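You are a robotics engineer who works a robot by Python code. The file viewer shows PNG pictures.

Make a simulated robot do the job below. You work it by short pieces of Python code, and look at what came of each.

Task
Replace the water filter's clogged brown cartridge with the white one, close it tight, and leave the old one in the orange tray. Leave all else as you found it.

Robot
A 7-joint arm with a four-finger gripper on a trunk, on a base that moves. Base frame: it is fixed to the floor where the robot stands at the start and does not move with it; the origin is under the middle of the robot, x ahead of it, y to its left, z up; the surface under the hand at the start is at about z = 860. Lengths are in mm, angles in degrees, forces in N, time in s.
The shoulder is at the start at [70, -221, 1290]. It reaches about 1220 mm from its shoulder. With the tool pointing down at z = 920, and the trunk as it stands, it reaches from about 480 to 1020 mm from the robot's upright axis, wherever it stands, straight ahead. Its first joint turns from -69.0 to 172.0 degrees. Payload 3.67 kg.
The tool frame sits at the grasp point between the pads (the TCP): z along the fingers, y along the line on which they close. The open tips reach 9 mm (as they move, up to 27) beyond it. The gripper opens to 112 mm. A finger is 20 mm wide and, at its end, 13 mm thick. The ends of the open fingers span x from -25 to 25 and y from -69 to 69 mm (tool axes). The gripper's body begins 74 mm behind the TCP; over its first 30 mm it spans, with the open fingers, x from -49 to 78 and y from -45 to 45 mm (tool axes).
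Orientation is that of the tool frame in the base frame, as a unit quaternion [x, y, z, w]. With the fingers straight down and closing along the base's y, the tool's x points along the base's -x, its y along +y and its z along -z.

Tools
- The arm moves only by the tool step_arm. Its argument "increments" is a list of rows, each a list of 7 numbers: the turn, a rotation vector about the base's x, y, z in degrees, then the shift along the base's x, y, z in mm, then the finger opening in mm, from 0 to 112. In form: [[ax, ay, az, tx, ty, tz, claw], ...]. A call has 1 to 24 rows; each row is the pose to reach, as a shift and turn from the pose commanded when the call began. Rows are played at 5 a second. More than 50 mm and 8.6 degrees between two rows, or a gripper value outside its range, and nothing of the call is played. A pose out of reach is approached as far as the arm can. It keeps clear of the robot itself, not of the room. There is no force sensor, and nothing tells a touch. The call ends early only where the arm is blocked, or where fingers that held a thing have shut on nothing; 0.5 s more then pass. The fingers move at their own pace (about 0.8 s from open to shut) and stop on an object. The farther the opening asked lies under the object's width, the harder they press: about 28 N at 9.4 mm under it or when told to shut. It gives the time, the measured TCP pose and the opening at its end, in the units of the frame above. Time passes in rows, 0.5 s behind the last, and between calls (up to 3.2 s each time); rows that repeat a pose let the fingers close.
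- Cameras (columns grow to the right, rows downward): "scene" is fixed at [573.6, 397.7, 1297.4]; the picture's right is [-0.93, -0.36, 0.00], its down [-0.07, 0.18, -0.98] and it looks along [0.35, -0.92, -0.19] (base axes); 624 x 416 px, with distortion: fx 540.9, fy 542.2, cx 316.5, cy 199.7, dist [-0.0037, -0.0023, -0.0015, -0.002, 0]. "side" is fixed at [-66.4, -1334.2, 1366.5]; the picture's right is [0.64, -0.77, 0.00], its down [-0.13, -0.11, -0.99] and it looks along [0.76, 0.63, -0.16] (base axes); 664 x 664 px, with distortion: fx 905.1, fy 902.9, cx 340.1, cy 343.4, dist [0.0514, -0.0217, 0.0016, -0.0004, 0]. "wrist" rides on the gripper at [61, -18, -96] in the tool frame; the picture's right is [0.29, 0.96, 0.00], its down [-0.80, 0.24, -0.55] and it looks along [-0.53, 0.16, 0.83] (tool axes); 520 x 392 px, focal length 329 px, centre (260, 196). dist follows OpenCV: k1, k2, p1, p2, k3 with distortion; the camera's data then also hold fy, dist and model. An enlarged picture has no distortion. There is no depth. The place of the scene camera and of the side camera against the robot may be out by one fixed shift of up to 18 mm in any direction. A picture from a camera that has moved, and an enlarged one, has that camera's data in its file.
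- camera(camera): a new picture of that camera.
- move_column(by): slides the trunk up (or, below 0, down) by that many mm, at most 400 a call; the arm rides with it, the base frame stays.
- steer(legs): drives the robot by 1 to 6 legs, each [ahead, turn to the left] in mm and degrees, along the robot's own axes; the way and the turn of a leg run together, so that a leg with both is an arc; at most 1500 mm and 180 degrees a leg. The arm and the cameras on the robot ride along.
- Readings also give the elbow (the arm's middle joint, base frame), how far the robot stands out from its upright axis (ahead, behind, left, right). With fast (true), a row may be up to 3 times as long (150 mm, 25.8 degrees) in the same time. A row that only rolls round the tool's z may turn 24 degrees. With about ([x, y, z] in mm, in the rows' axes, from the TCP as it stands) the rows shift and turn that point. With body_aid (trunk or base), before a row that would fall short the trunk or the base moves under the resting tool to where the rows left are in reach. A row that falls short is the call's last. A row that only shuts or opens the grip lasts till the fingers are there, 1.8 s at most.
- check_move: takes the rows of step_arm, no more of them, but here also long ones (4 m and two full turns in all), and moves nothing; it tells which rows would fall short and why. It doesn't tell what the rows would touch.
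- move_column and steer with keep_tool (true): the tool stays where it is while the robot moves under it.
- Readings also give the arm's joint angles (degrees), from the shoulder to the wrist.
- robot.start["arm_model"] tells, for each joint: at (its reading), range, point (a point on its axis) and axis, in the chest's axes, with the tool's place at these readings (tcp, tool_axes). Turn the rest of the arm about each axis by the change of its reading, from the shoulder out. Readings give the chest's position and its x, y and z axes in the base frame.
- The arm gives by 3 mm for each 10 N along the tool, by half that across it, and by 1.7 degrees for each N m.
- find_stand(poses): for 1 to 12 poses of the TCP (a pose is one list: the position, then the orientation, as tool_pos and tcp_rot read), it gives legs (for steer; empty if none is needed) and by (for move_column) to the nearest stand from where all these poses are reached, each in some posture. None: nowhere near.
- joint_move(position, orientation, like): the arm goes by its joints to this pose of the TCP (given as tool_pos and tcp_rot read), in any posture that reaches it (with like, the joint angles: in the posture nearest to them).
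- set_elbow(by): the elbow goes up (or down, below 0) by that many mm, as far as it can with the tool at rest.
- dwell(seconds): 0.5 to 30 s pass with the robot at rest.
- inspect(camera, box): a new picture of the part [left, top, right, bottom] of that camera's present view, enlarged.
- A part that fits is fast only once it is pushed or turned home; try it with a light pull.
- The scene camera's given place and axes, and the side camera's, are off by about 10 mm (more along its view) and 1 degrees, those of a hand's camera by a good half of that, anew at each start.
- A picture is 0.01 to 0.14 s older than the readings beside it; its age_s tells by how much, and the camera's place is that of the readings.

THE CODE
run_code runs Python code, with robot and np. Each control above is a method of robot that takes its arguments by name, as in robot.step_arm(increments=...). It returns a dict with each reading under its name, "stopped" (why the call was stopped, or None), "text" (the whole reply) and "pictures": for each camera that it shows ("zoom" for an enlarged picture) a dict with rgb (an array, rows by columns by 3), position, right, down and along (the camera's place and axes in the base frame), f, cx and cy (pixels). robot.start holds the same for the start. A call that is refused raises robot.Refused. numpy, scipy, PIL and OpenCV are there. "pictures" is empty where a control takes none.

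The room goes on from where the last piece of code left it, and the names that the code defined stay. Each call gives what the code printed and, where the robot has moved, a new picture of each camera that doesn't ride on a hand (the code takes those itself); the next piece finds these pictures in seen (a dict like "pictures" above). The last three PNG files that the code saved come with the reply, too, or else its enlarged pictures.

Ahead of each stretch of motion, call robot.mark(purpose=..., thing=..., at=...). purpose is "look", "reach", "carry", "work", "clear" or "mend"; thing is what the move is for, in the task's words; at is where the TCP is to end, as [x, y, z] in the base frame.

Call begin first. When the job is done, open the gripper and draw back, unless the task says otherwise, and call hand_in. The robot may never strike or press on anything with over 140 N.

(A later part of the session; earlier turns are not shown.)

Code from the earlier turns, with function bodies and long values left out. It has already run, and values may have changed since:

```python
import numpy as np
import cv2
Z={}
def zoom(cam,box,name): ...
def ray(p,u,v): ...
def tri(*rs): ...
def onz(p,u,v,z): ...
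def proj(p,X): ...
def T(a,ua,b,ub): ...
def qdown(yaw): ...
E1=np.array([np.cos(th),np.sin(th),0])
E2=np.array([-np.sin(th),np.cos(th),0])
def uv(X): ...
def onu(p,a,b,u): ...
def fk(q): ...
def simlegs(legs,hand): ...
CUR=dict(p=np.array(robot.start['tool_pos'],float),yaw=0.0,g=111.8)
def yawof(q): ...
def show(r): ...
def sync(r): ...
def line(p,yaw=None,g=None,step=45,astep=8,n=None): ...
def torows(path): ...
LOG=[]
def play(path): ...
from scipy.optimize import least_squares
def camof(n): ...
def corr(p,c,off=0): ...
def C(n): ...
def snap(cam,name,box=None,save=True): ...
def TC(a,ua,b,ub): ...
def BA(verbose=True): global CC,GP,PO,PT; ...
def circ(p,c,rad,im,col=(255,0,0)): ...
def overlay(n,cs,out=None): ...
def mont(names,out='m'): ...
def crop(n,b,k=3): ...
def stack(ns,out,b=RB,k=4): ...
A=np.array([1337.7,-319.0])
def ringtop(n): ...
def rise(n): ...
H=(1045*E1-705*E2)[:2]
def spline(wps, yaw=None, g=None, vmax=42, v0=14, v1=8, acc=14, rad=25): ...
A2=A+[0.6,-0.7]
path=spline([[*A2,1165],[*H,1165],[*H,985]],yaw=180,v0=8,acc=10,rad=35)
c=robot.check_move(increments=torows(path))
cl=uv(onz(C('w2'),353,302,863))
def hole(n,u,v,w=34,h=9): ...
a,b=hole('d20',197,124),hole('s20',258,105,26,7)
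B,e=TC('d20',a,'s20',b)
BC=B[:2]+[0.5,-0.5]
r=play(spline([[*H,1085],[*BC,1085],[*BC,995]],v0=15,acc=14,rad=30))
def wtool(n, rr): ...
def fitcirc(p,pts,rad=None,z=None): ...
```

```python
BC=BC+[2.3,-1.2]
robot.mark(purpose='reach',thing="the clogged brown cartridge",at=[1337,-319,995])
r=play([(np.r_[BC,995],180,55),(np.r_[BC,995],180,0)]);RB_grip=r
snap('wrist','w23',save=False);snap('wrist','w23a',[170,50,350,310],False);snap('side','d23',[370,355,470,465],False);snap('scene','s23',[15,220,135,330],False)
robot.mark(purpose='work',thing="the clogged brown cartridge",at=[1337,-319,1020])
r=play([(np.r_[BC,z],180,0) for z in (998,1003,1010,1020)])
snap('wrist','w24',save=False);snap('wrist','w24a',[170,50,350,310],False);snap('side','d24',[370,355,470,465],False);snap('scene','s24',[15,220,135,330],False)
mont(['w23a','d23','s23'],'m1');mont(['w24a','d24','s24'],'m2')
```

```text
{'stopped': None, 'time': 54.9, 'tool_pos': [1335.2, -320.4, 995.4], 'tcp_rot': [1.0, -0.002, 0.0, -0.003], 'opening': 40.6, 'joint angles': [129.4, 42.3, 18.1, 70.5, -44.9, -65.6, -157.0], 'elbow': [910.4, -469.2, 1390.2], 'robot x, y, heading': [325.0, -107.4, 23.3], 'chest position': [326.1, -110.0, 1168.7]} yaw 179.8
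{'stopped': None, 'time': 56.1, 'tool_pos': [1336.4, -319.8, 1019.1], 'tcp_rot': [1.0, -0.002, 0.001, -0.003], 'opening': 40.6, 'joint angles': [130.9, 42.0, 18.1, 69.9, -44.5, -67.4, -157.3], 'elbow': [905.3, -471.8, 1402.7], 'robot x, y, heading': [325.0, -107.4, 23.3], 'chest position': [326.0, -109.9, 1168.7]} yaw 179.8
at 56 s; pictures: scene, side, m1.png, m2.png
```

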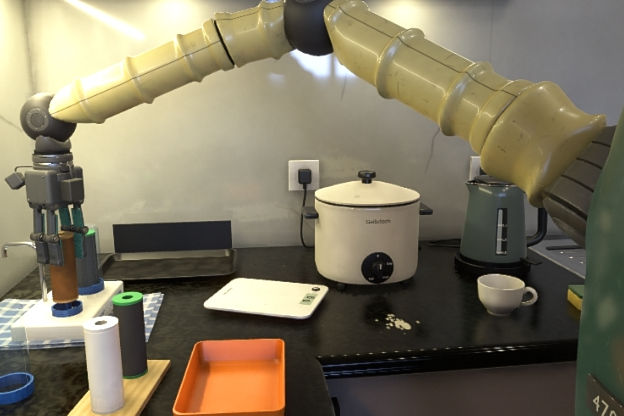

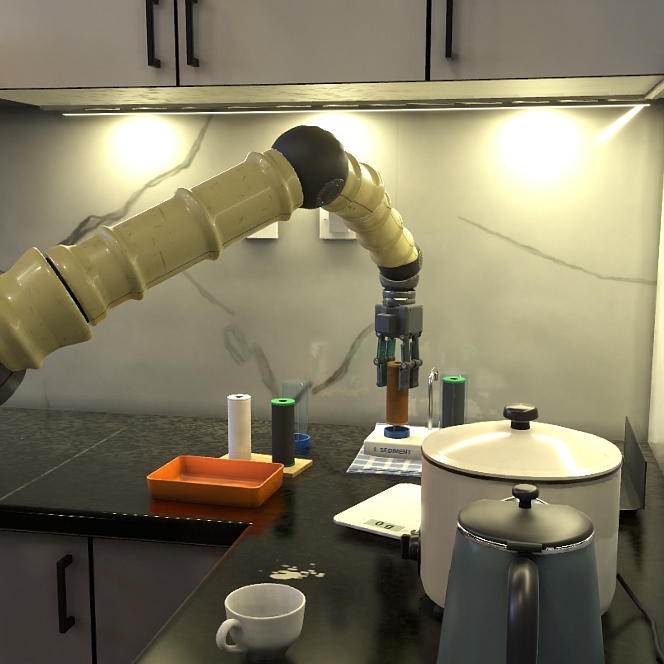

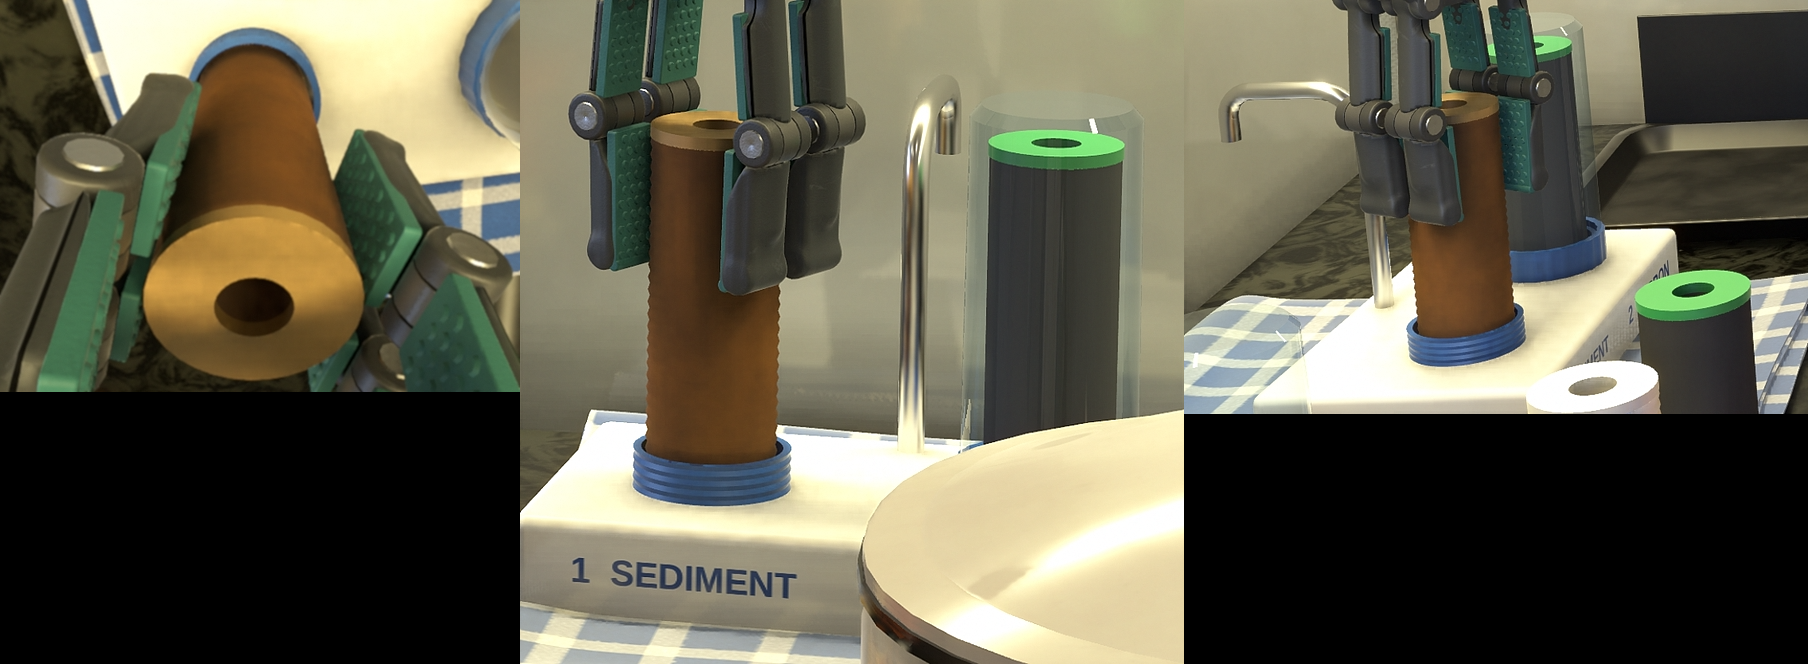

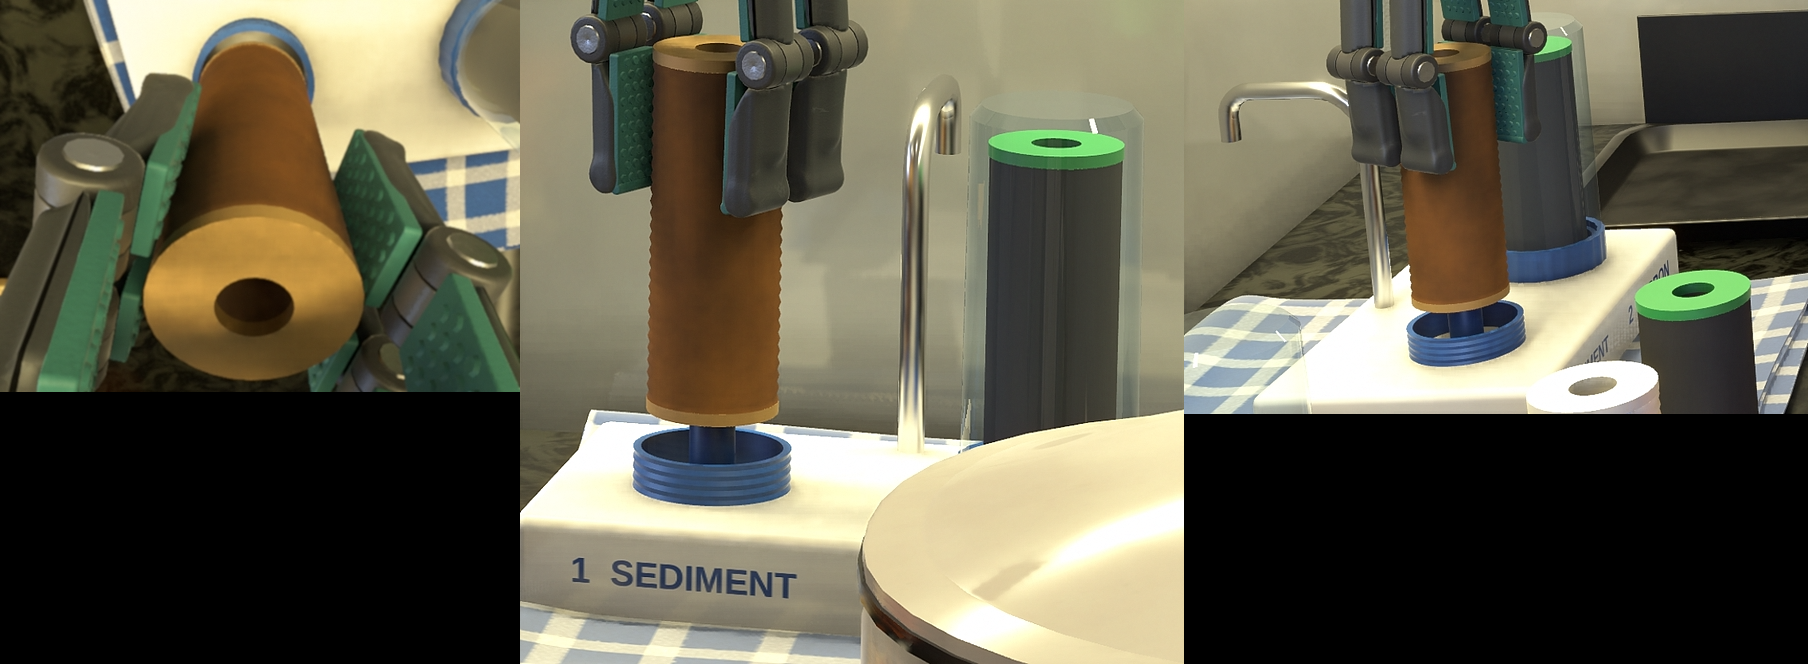

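```python
TR=np.mean([TC('s3',a,'d3',b)[0] for a,b in [((168,152),(577,329)),((461,143),(480,420)),((84,396),(180,296)),((462,383),(49,382))]],0);print(TR)
TRC=TR[:2]+[2.5,-1.5]
path=spline([[*BC,1145],[*TRC,1130],[*TRC,961]],v0=12,acc=12,v1=4,rad=35)
print(len(path));c=robot.check_move(increments=torows(path));print(c['text'])
if 'every row' in c['text']:
    robot.mark(purpose='carry',thing="the clogged brown cartridge",at=[*map(float,TR[:2]),961])
    r=play(path)
    snap('side','d25',[135,350,325,530],False);snap('scene','s25',[150,270,330,416],False);snap('wrist','w25',save=False);snap('wrist','w25a',[170,50,350,310],False)
    snap('side','d26',[370,355,470,465],False);snap('scene','s26',[15,220,135,330],False)
    mont(['w25a','d25','s25'],'m1');mont(['d26','s26'],'m2')
```

```text
[ 942.6 -232.1  901. ]
20
every row is in reach
{'stopped': None, 'time': 60.5, 'tool_pos': [940.5, -233.6, 963.7], 'tcp_rot': [1.0, -0.002, -0.002, -0.001], 'opening': 40.6, 'joint angles': [150.2, 65.9, 22.5, 133.0, -80.2, -69.2, -104.6], 'elbow': [794.8, -659.5, 1346.5], 'robot x, y, heading': [324.9, -107.4, 23.3], 'chest position': [325.6, -109.6, 1168.8]} yaw 179.8
at 60 s; pictures: scene, side, m1.png, m2.png
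```

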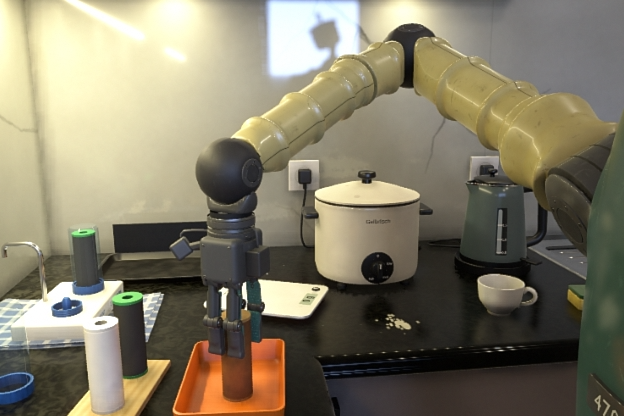

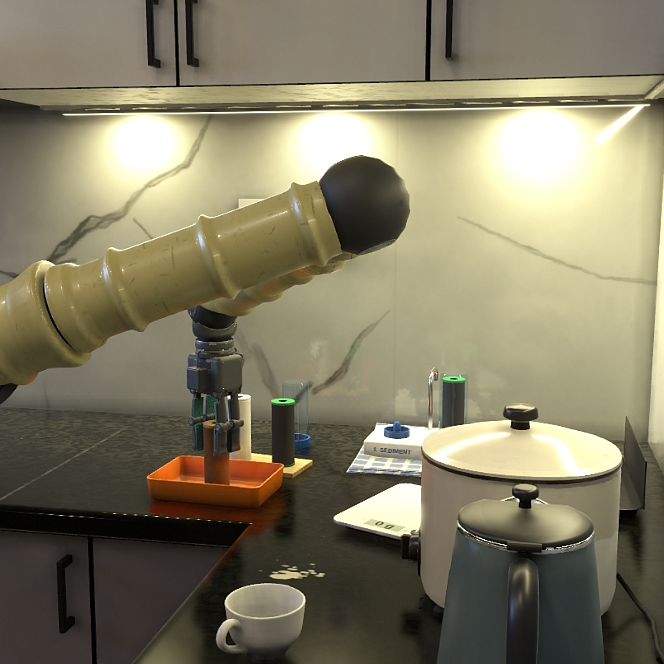

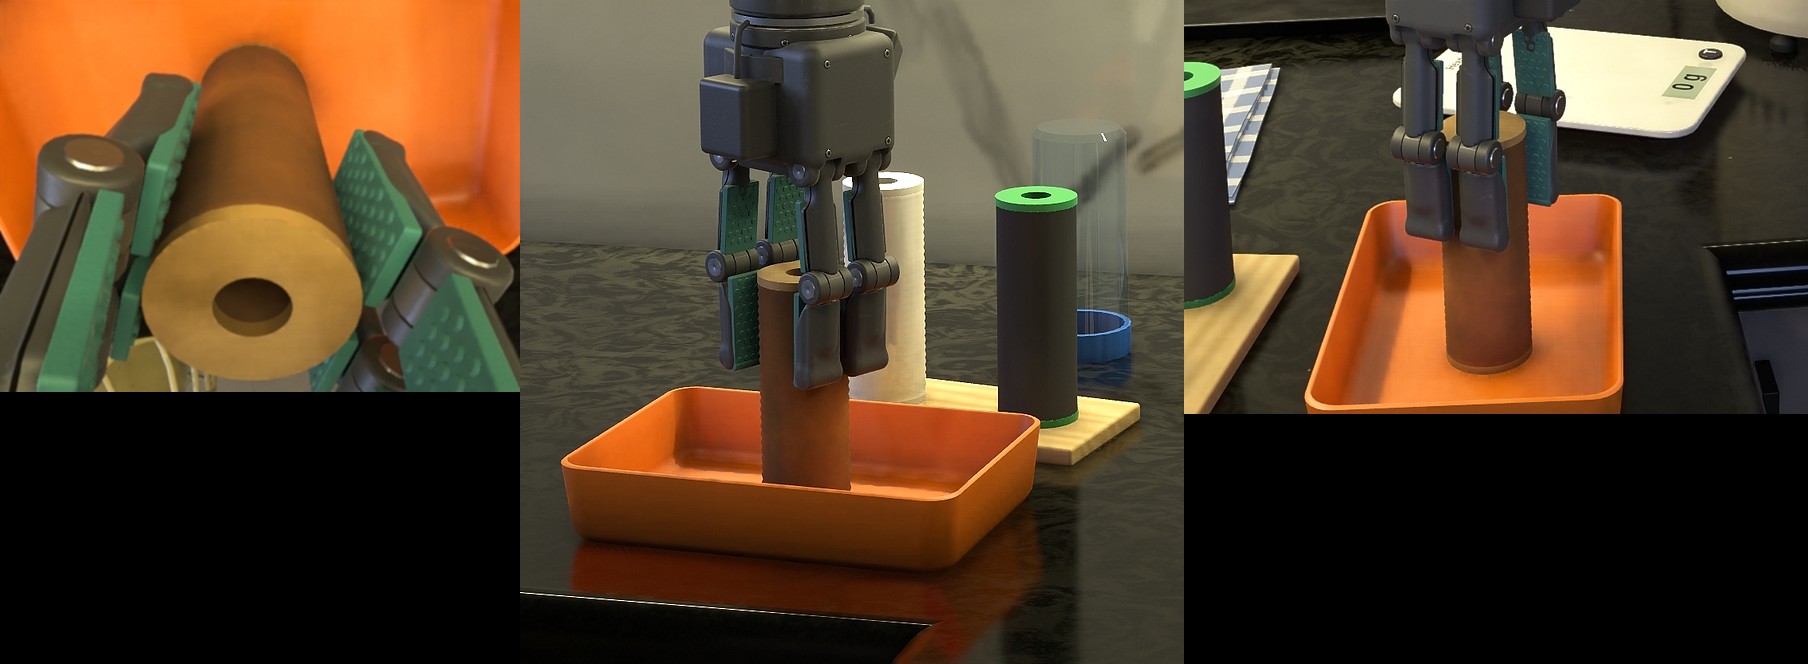

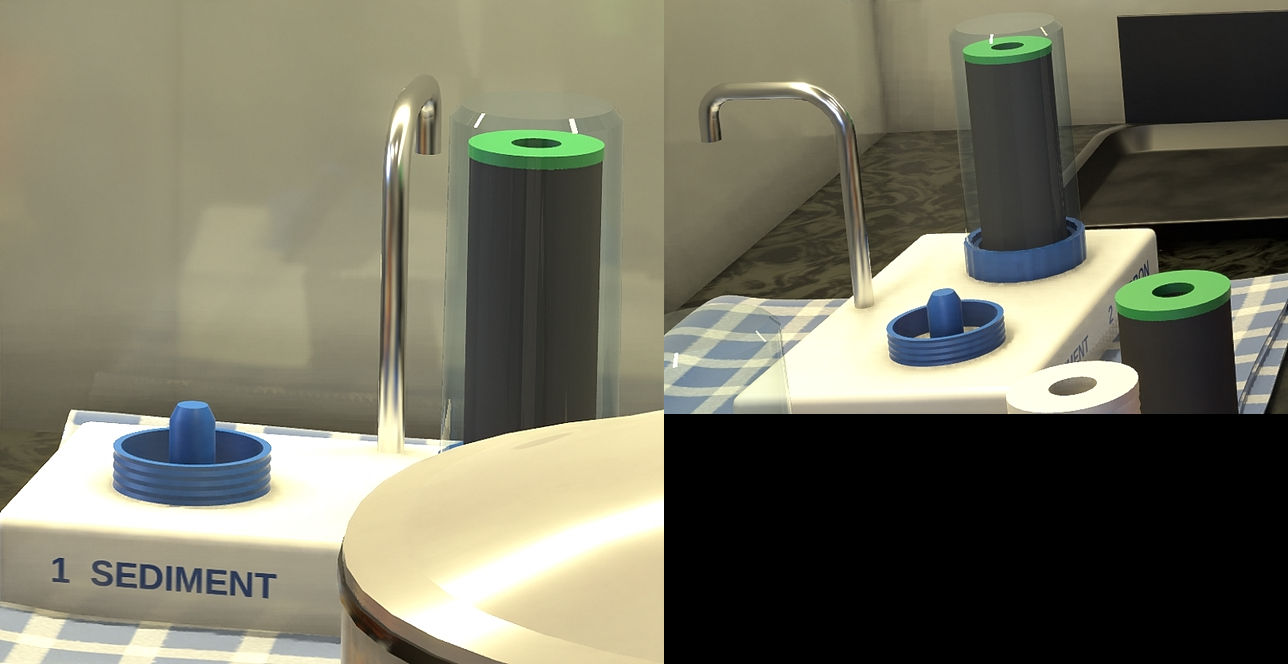

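```python
SP,e=TC('d26',(192,405),'s26',(943.5-664,292));print('spigot tip',SP,e)
robot.mark(purpose='clear',thing="the clogged brown cartridge",at=[*map(float,TR[:2]),1050])
r=play([(np.r_[TRC,962],180,66)])
WC=PT['white'][:2]+[3.2,-1.3]
robot.mark(purpose='reach',thing="the white cartridge",at=[*map(float,PT['white'][:2]),969])
r=play(spline([[*TRC,1055],[*WC,1055],[*WC,968.5]],v0=15,acc=14,rad=28))
snap('side','d27',[205,380,325,490],False);snap('scene','s27',[50,280,190,416],False);snap('wrist','w27',save=False);snap('wrist','w27a',[170,50,350,310],False)
mont(['w27','d27','s27'],'m1');mont(['w27a','w23a'],'m2')
```

```text
spigot tip [1336.6 -319.2  924.9] [0.0, 0.0]
{'stopped': None, 'time': 61.1, 'tool_pos': [942.3, -233.9, 962.8], 'tcp_rot': [1.0, -0.002, -0.003, -0.001], 'opening': 65.6, 'joint angles': [150.2, 65.8, 22.5, 132.9, -80.2, -69.2, -104.7], 'elbow': [794.3, -660.6, 1350.2], 'robot x, y, heading': [325.0, -107.4, 23.3], 'chest position': [326.7, -110.5, 1170.1]} yaw 179.8
{'stopped': None, 'time': 63.7, 'tool_pos': [1087.5, -139.0, 971.4], 'tcp_rot': [1.0, -0.002, -0.003, -0.001], 'opening': 65.6, 'joint angles': [134.2, 48.7, 33.5, 110.8, -68.6, -63.2, -113.7], 'elbow': [882.4, -521.5, 1400.3], 'robot x, y, heading': [325.0, -107.4, 23.3], 'chest position': [327.0, -110.4, 1170.0]} yaw 179.8
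at 64 s; pictures: scene, side, m1.png, m2.png
```

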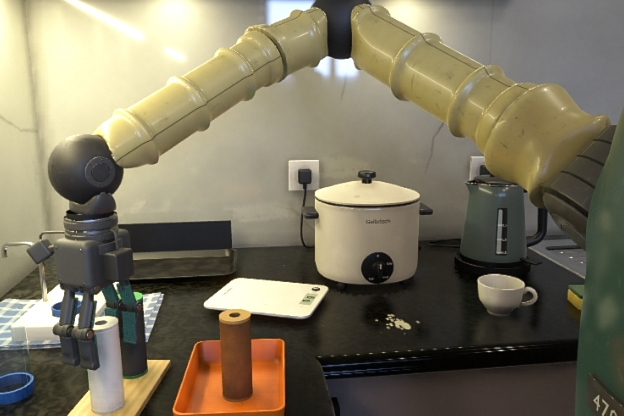

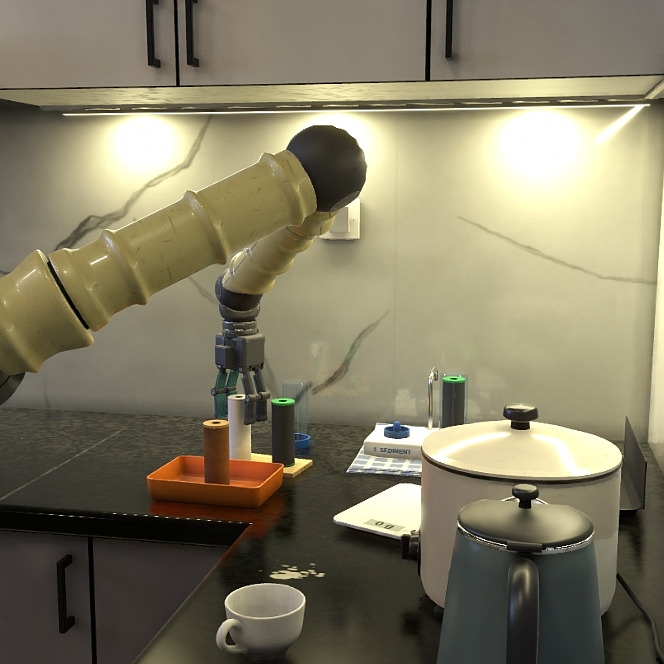

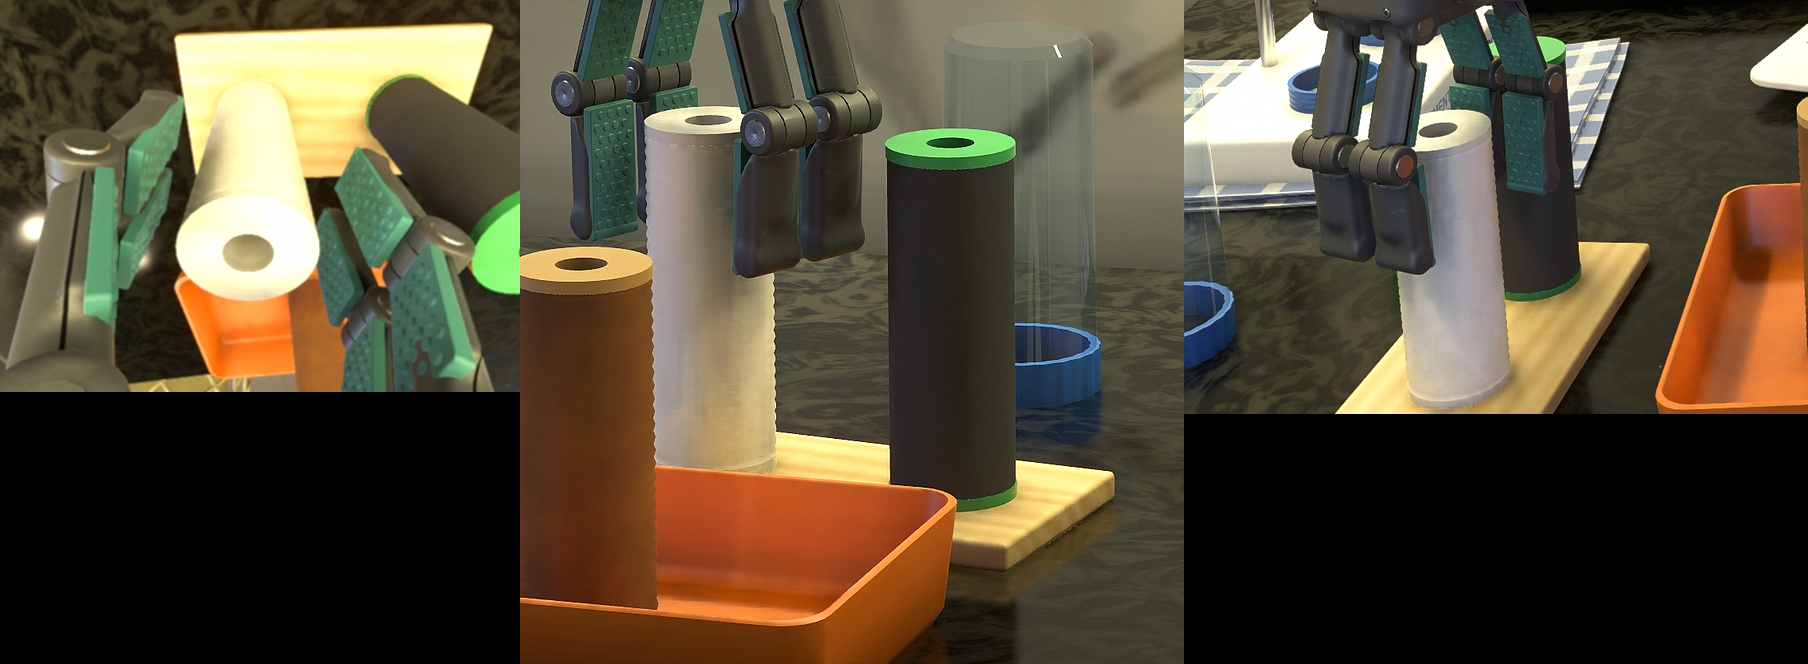

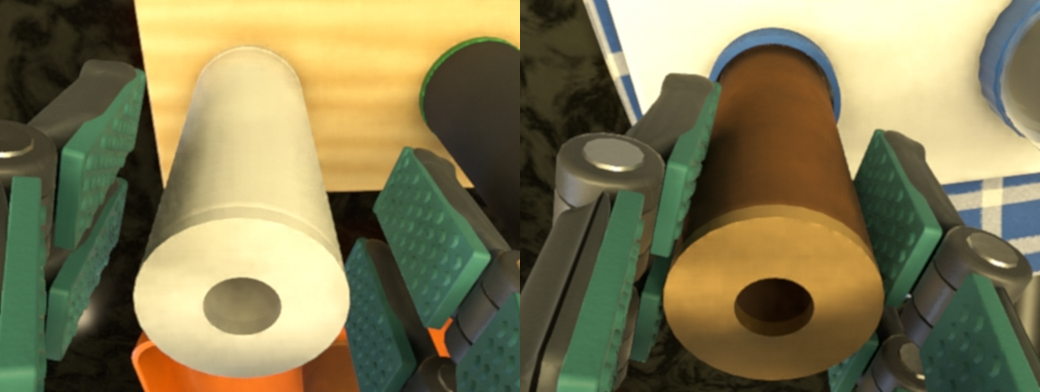

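```python
p=C('w27a')
def ctr(u,v,w):
    d=p['f']*43/w;return p['position']+d*(p['along']+p['right']*(u-p['cx'])/p['f']+p['down']*(v-p['cy'])/p['f'])
dl=ctr(242,306.5,216.5)-ctr(253.5,307,220);print(dl)
WG=CUR['p']+dl
robot.mark(purpose='reach',thing="the white cartridge",at=[*map(float,PT['white'][:2]),969])
r=play([(WG,180,55),(WG,180,0)])
snap('wrist','w28a',[170,50,350,310],False)
assert 38<r['opening']<44
IC=BC+[-1.0,0.0]
robot.mark(purpose='carry',thing="the white cartridge",at=[1336.6,-319.2,995])
r=play(spline([[*WG[:2],1135],[*IC,1135],[*IC,1030]],v0=12,acc=14,v1=8,rad=30))
snap('wrist','w29a',[170,50,350,310],False);snap('side','d29',[370,355,470,465],False);snap('scene','s29',[15,220,135,330],False)
mont(['w28a','w29a','w24a'],'m1');mont(['d29','s29'],'m2')
```

```text
[-1.6  1.9 -1.2]
{'stopped': None, 'time': 64.4, 'tool_pos': [1085.7, -137.1, 969.7], 'tcp_rot': [1.0, -0.002, -0.003, -0.001], 'opening': 41.3, 'joint angles': [134.1, 48.5, 33.5, 111.0, -68.6, -63.0, -113.4], 'elbow': [881.3, -522.4, 1398.5], 'robot x, y, heading': [325.0, -107.4, 23.3], 'chest position': [326.8, -110.3, 1170.0]} yaw 179.8
{'stopped': None, 'time': 68.1, 'tool_pos': [1337.2, -320.7, 1029.5], 'tcp_rot': [1.0, -0.002, -0.001, -0.002], 'opening': 41.3, 'joint angles': [124.8, 50.1, 37.3, 69.3, -60.2, -76.5, -151.2], 'elbow': [910.7, -520.0, 1344.2], 'robot x, y, heading': [325.0, -107.4, 23.3], 'chest position': [327.1, -110.3, 1169.9]} yaw 179.8
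at 68 s; pictures: scene, side, m1.png, m2.png
```

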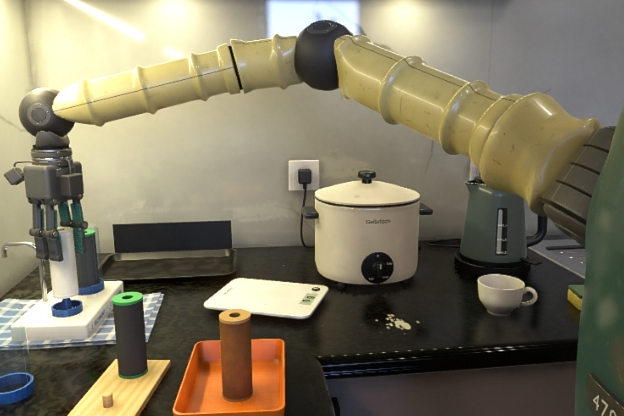

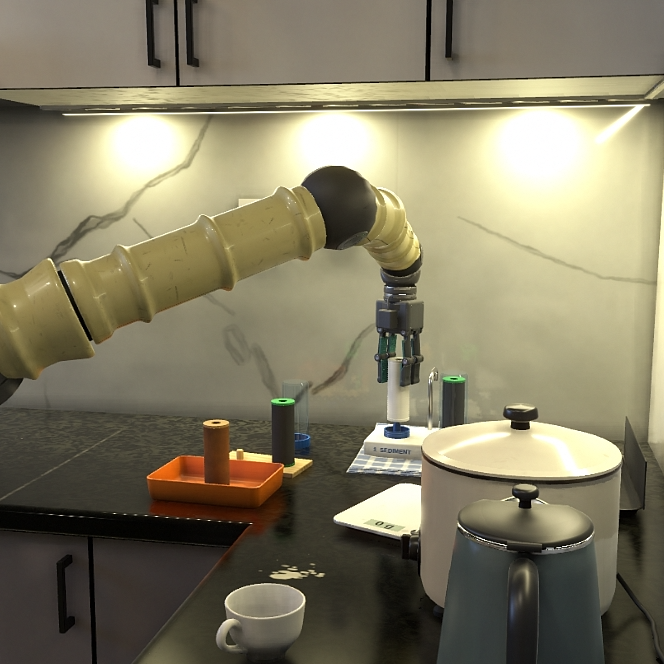

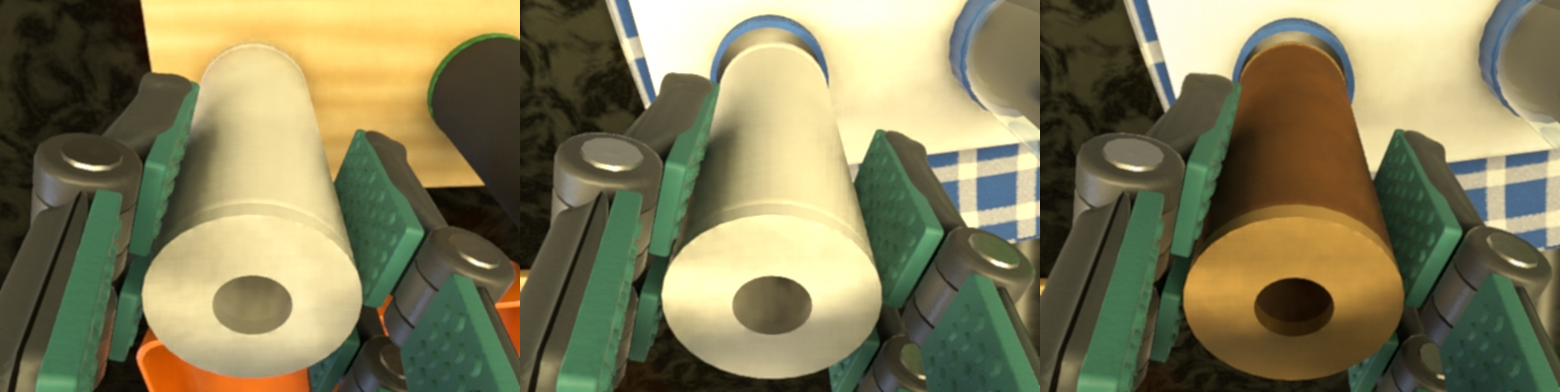

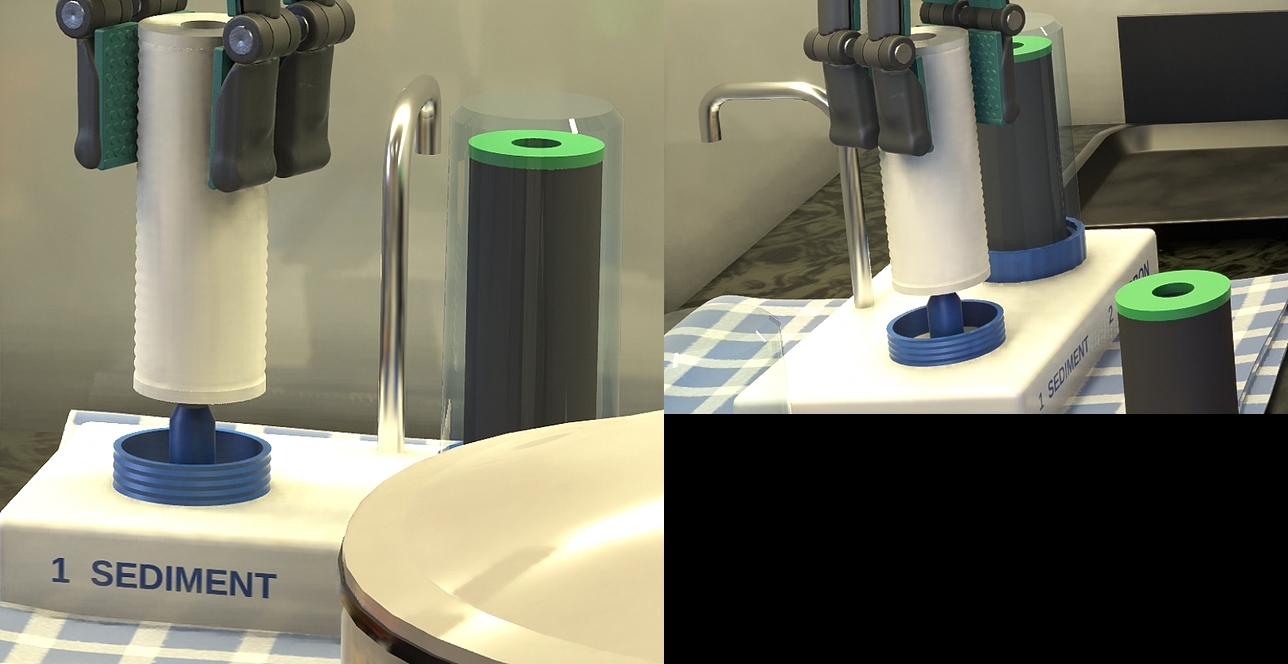

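```python
X,e=TC('d29',(199.5,388),'s29',(277.3,282));print(X,e,SP-X)
d=(SP-X)[:2];assert np.linalg.norm(d)<4
IC=IC+d
robot.mark(purpose='work',thing="the white cartridge",at=[1336.6,-319.2,995])
r=play([(np.r_[IC,z],180,0) for z in (1028,1024,1018,1012)])
snap('wrist','w30a',[170,50,350,310],False);snap('side','d30',[370,355,470,465],False);snap('scene','s30',[15,220,135,330],False)
mont(['w30a','d30','s30'],'m1')
```

```text
[1338.7 -320.4  929.9] [0.5, 0.5] [-2.1  1.2 -4.9]
{'stopped': None, 'time': 69.3, 'tool_pos': [1335.1, -319.1, 1011.7], 'tcp_rot': [1.0, -0.002, -0.001, -0.001], 'opening': 41.3, 'joint angles': [124.2, 50.3, 36.7, 70.4, -60.6, -74.9, -150.5], 'elbow': [909.3, -518.2, 1341.2], 'robot x, y, heading': [325.0, -107.4, 23.3], 'chest position': [325.4, -111.8, 1169.0]} yaw 179.8
at 69 s; pictures: scene, side, m1.png
```

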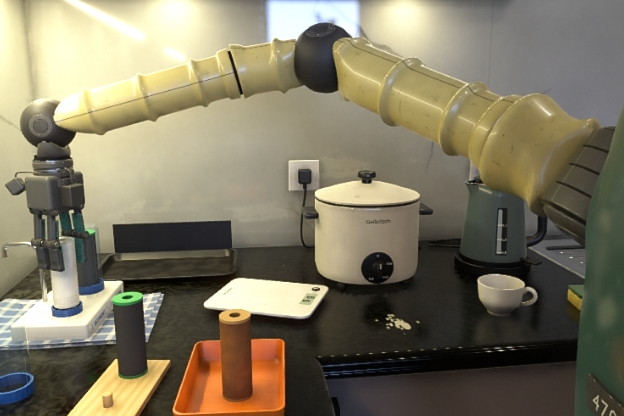

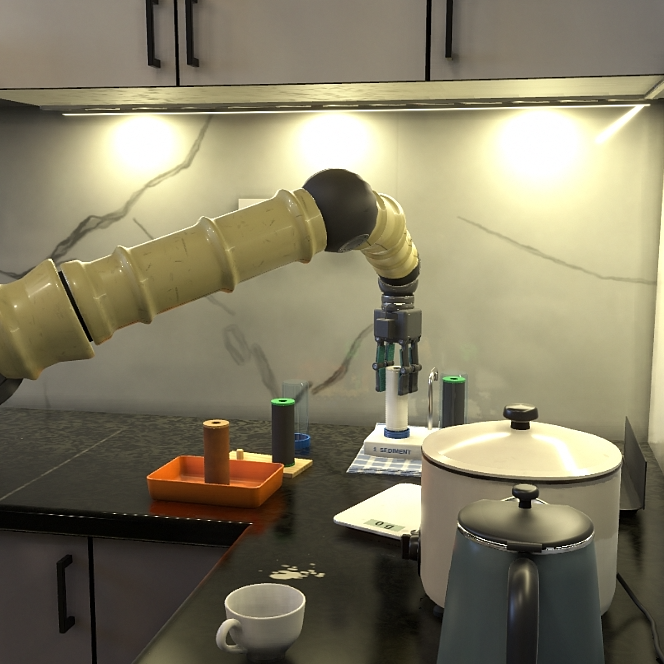

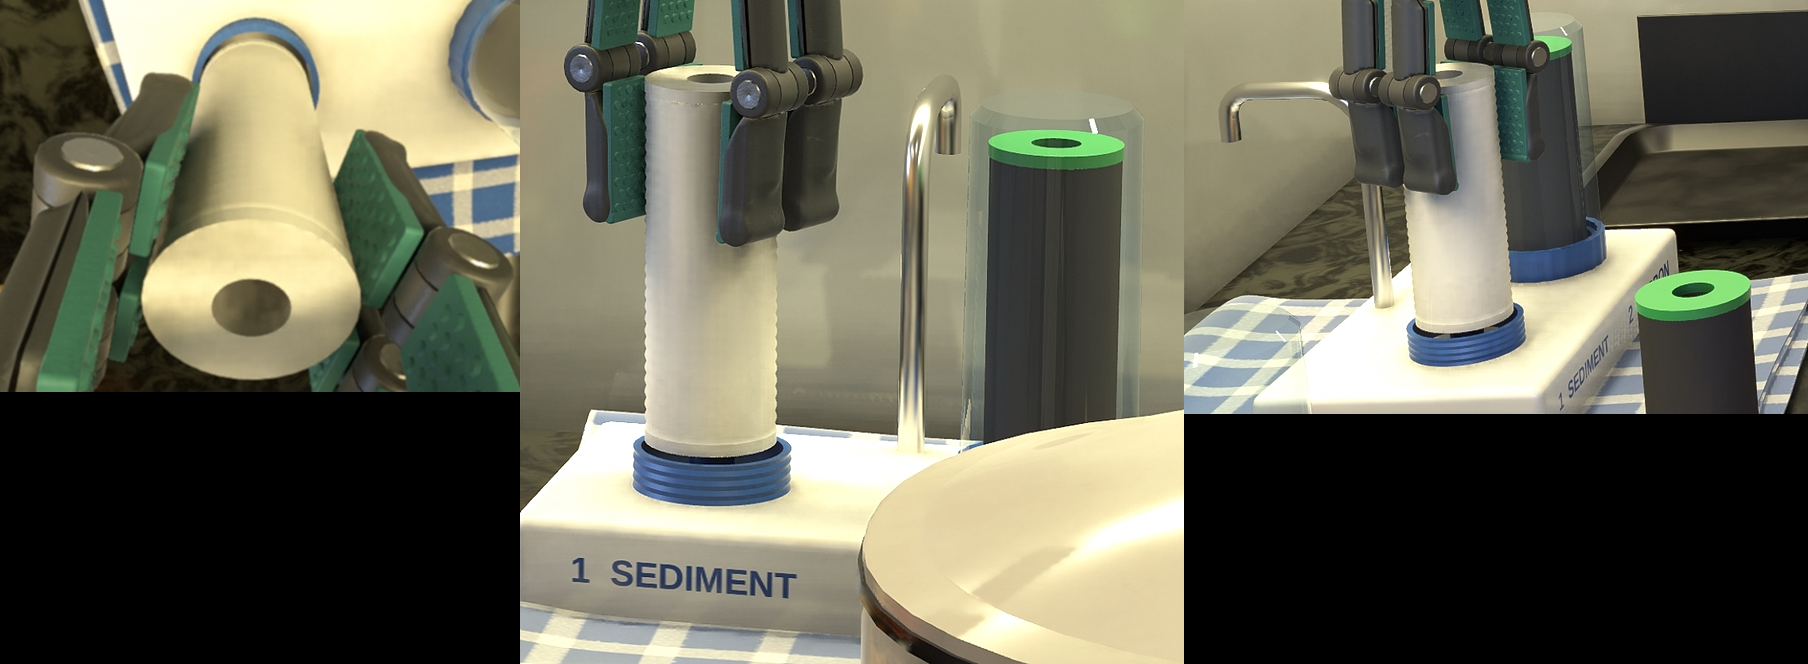

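```python
IC=IC+[0.8,-0.7]
r=play([(np.r_[IC,z],180,0) for z in (1005,999,995,992)])
snap('wrist','w31a',[170,50,350,310],False);snap('side','d31',[370,355,470,465],False);snap('scene','s31',[15,220,135,330],False)
mont(['w31a','d31','s31'],'m1');mont([crop('d23',[110,90,290,180],3),crop('d31',[110,90,290,180],3)],'m2')
snap('side','dh',[250,360,360,470],False);snap('scene','sh',[0,290,110,416],False);mont(['dh','sh'],'m3')
```

```text
{'stopped': None, 'time': 70.4, 'tool_pos': [1334.8, -318.7, 996.1], 'tcp_rot': [1.0, -0.001, 0.001, -0.003], 'opening': 41.3, 'joint angles': [123.1, 50.4, 36.4, 70.4, -60.4, -73.5, -150.7], 'elbow': [912.5, -518.9, 1336.7], 'robot x, y, heading': [325.0, -107.4, 23.3], 'chest position': [326.2, -110.6, 1170.4]} yaw 179.9
at 70 s; pictures: scene, side, m1.png, m2.png, m3.png
```

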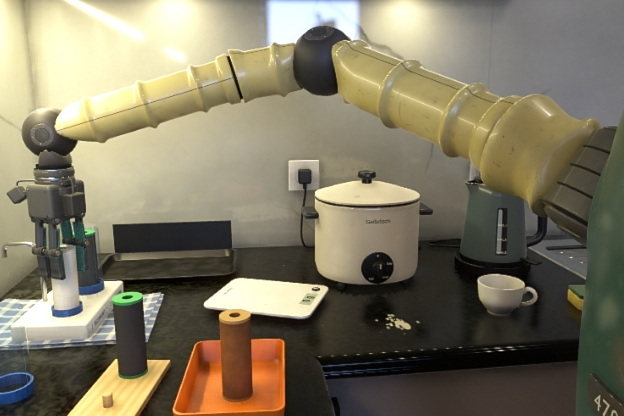

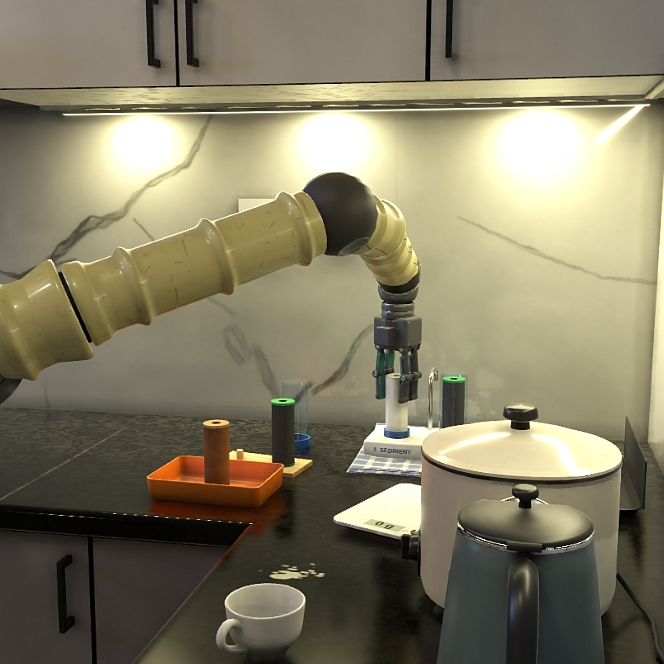

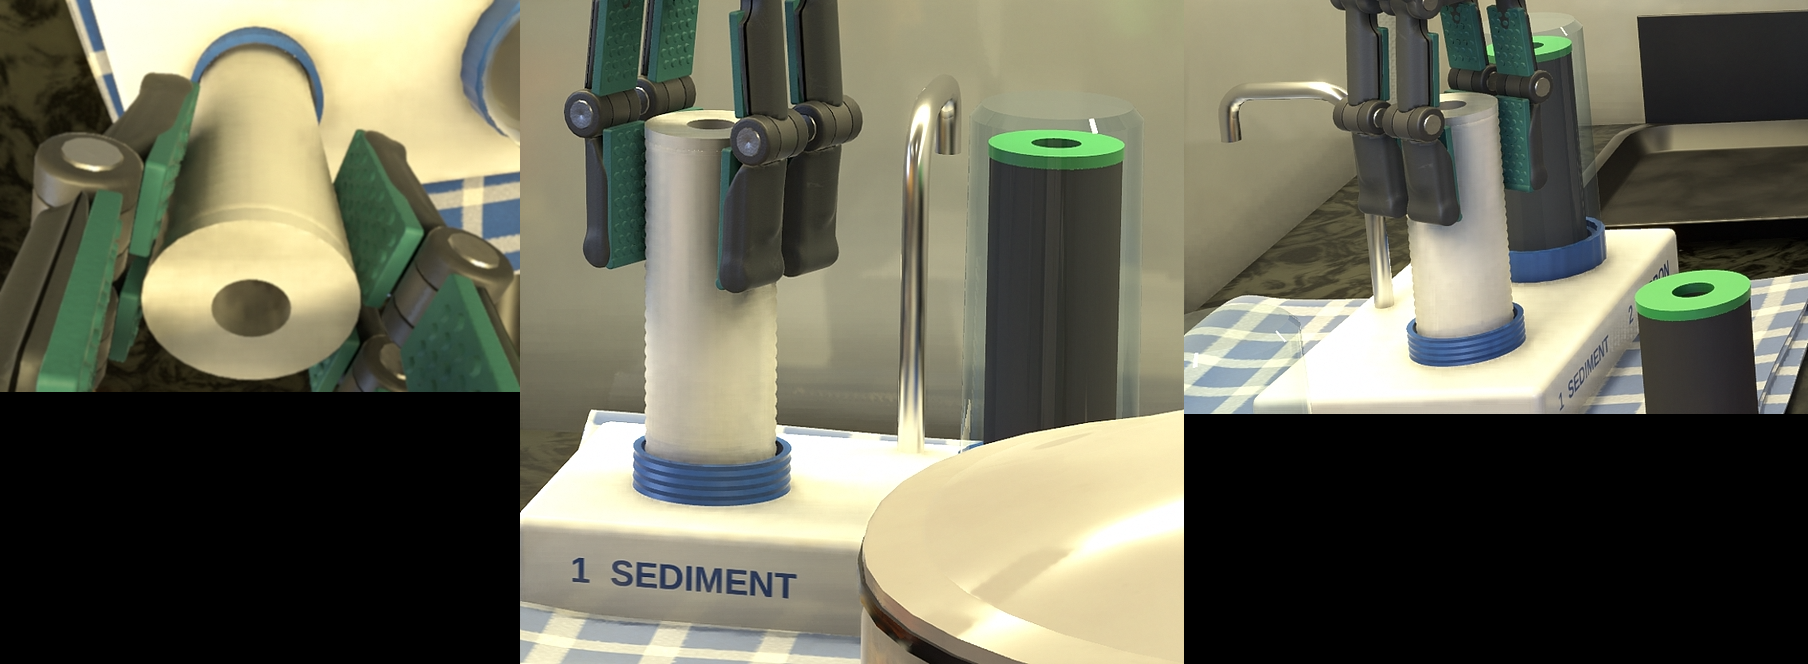

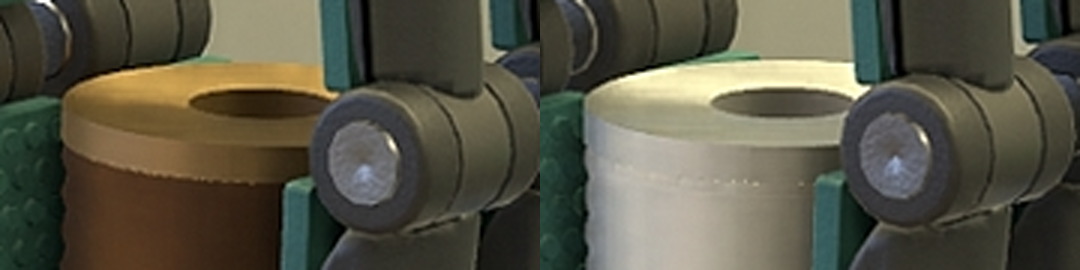

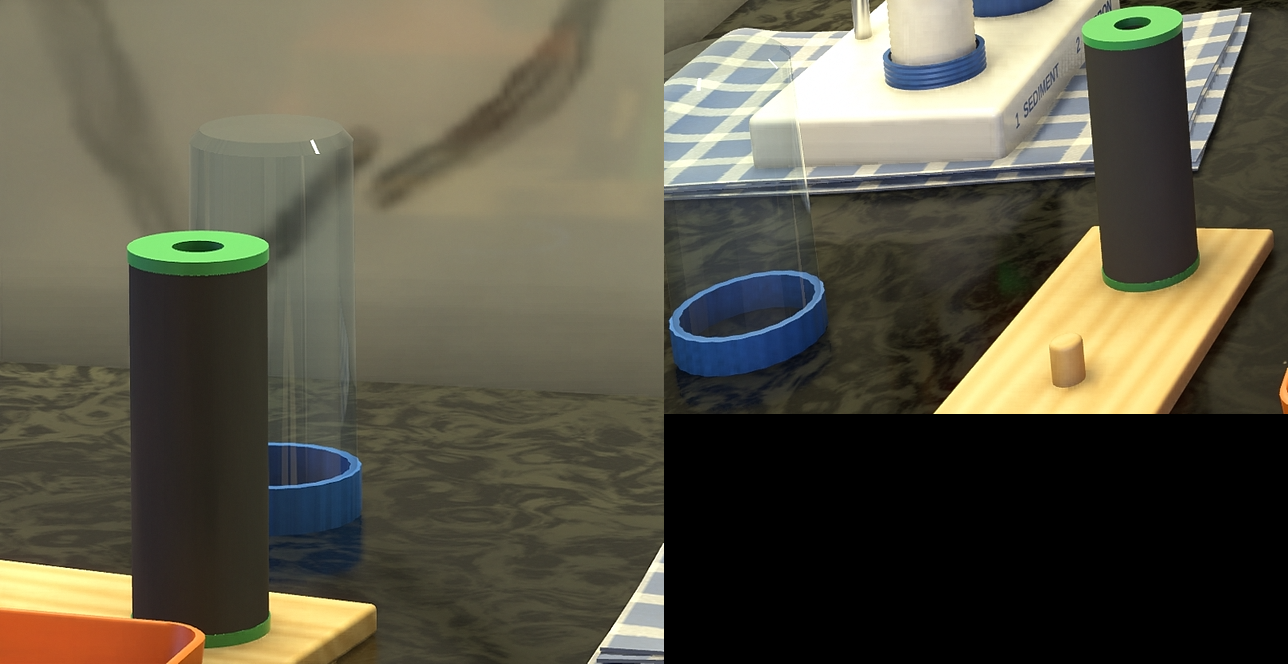

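```python
HX,e=TC('dh',(272,465),'sh',(83.5,305));print(HX,e)
robot.mark(purpose='clear',thing="the white cartridge",at=[1336.6,-319.2,1080])
r=play([(np.r_[IC,994],180,76)])
robot.mark(purpose='reach',thing="the water filter's housing",at=[*map(float,HX[:2]),965])
r=play(spline([[*IC,1085],[*H,1085],[*H,964.5]],yaw=194,v0=15,acc=14,rad=30))
snap('wrist','w32',save=False);snap('wrist','w32a',[150,40,370,330],False);snap('side','d32',[370,355,470,465],False);snap('scene','s32',[15,220,135,330],False)
mont(['w32','w21','w4'],'m1');mont(['d32','s32'],'m2')
```

```text
[1252.2 -125.7  878. ] [0.1, 0.1]
{'stopped': None, 'time': 71.2, 'tool_pos': [1333.7, -319.0, 994.2], 'tcp_rot': [1.0, -0.001, 0.0, -0.003], 'opening': 76.1, 'joint angles': [123.1, 50.4, 36.4, 70.5, -60.4, -73.4, -150.7], 'elbow': [912.0, -517.6, 1332.9], 'robot x, y, heading': [324.9, -107.4, 23.3], 'chest position': [325.9, -109.8, 1169.1]} yaw 179.9
{'stopped': None, 'time': 74.0, 'tool_pos': [1252.3, -128.0, 963.2], 'tcp_rot': [0.992, 0.123, -0.002, -0.001], 'opening': 76.1, 'joint angles': [121.8, 41.8, 39.3, 84.4, -61.7, -66.9, -144.7], 'elbow': [936.5, -443.9, 1358.6], 'robot x, y, heading': [324.9, -107.4, 23.3], 'chest position': [326.2, -109.7, 1169.6]} yaw -165.9
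at 74 s; pictures: scene, side, m1.png, m2.png
```

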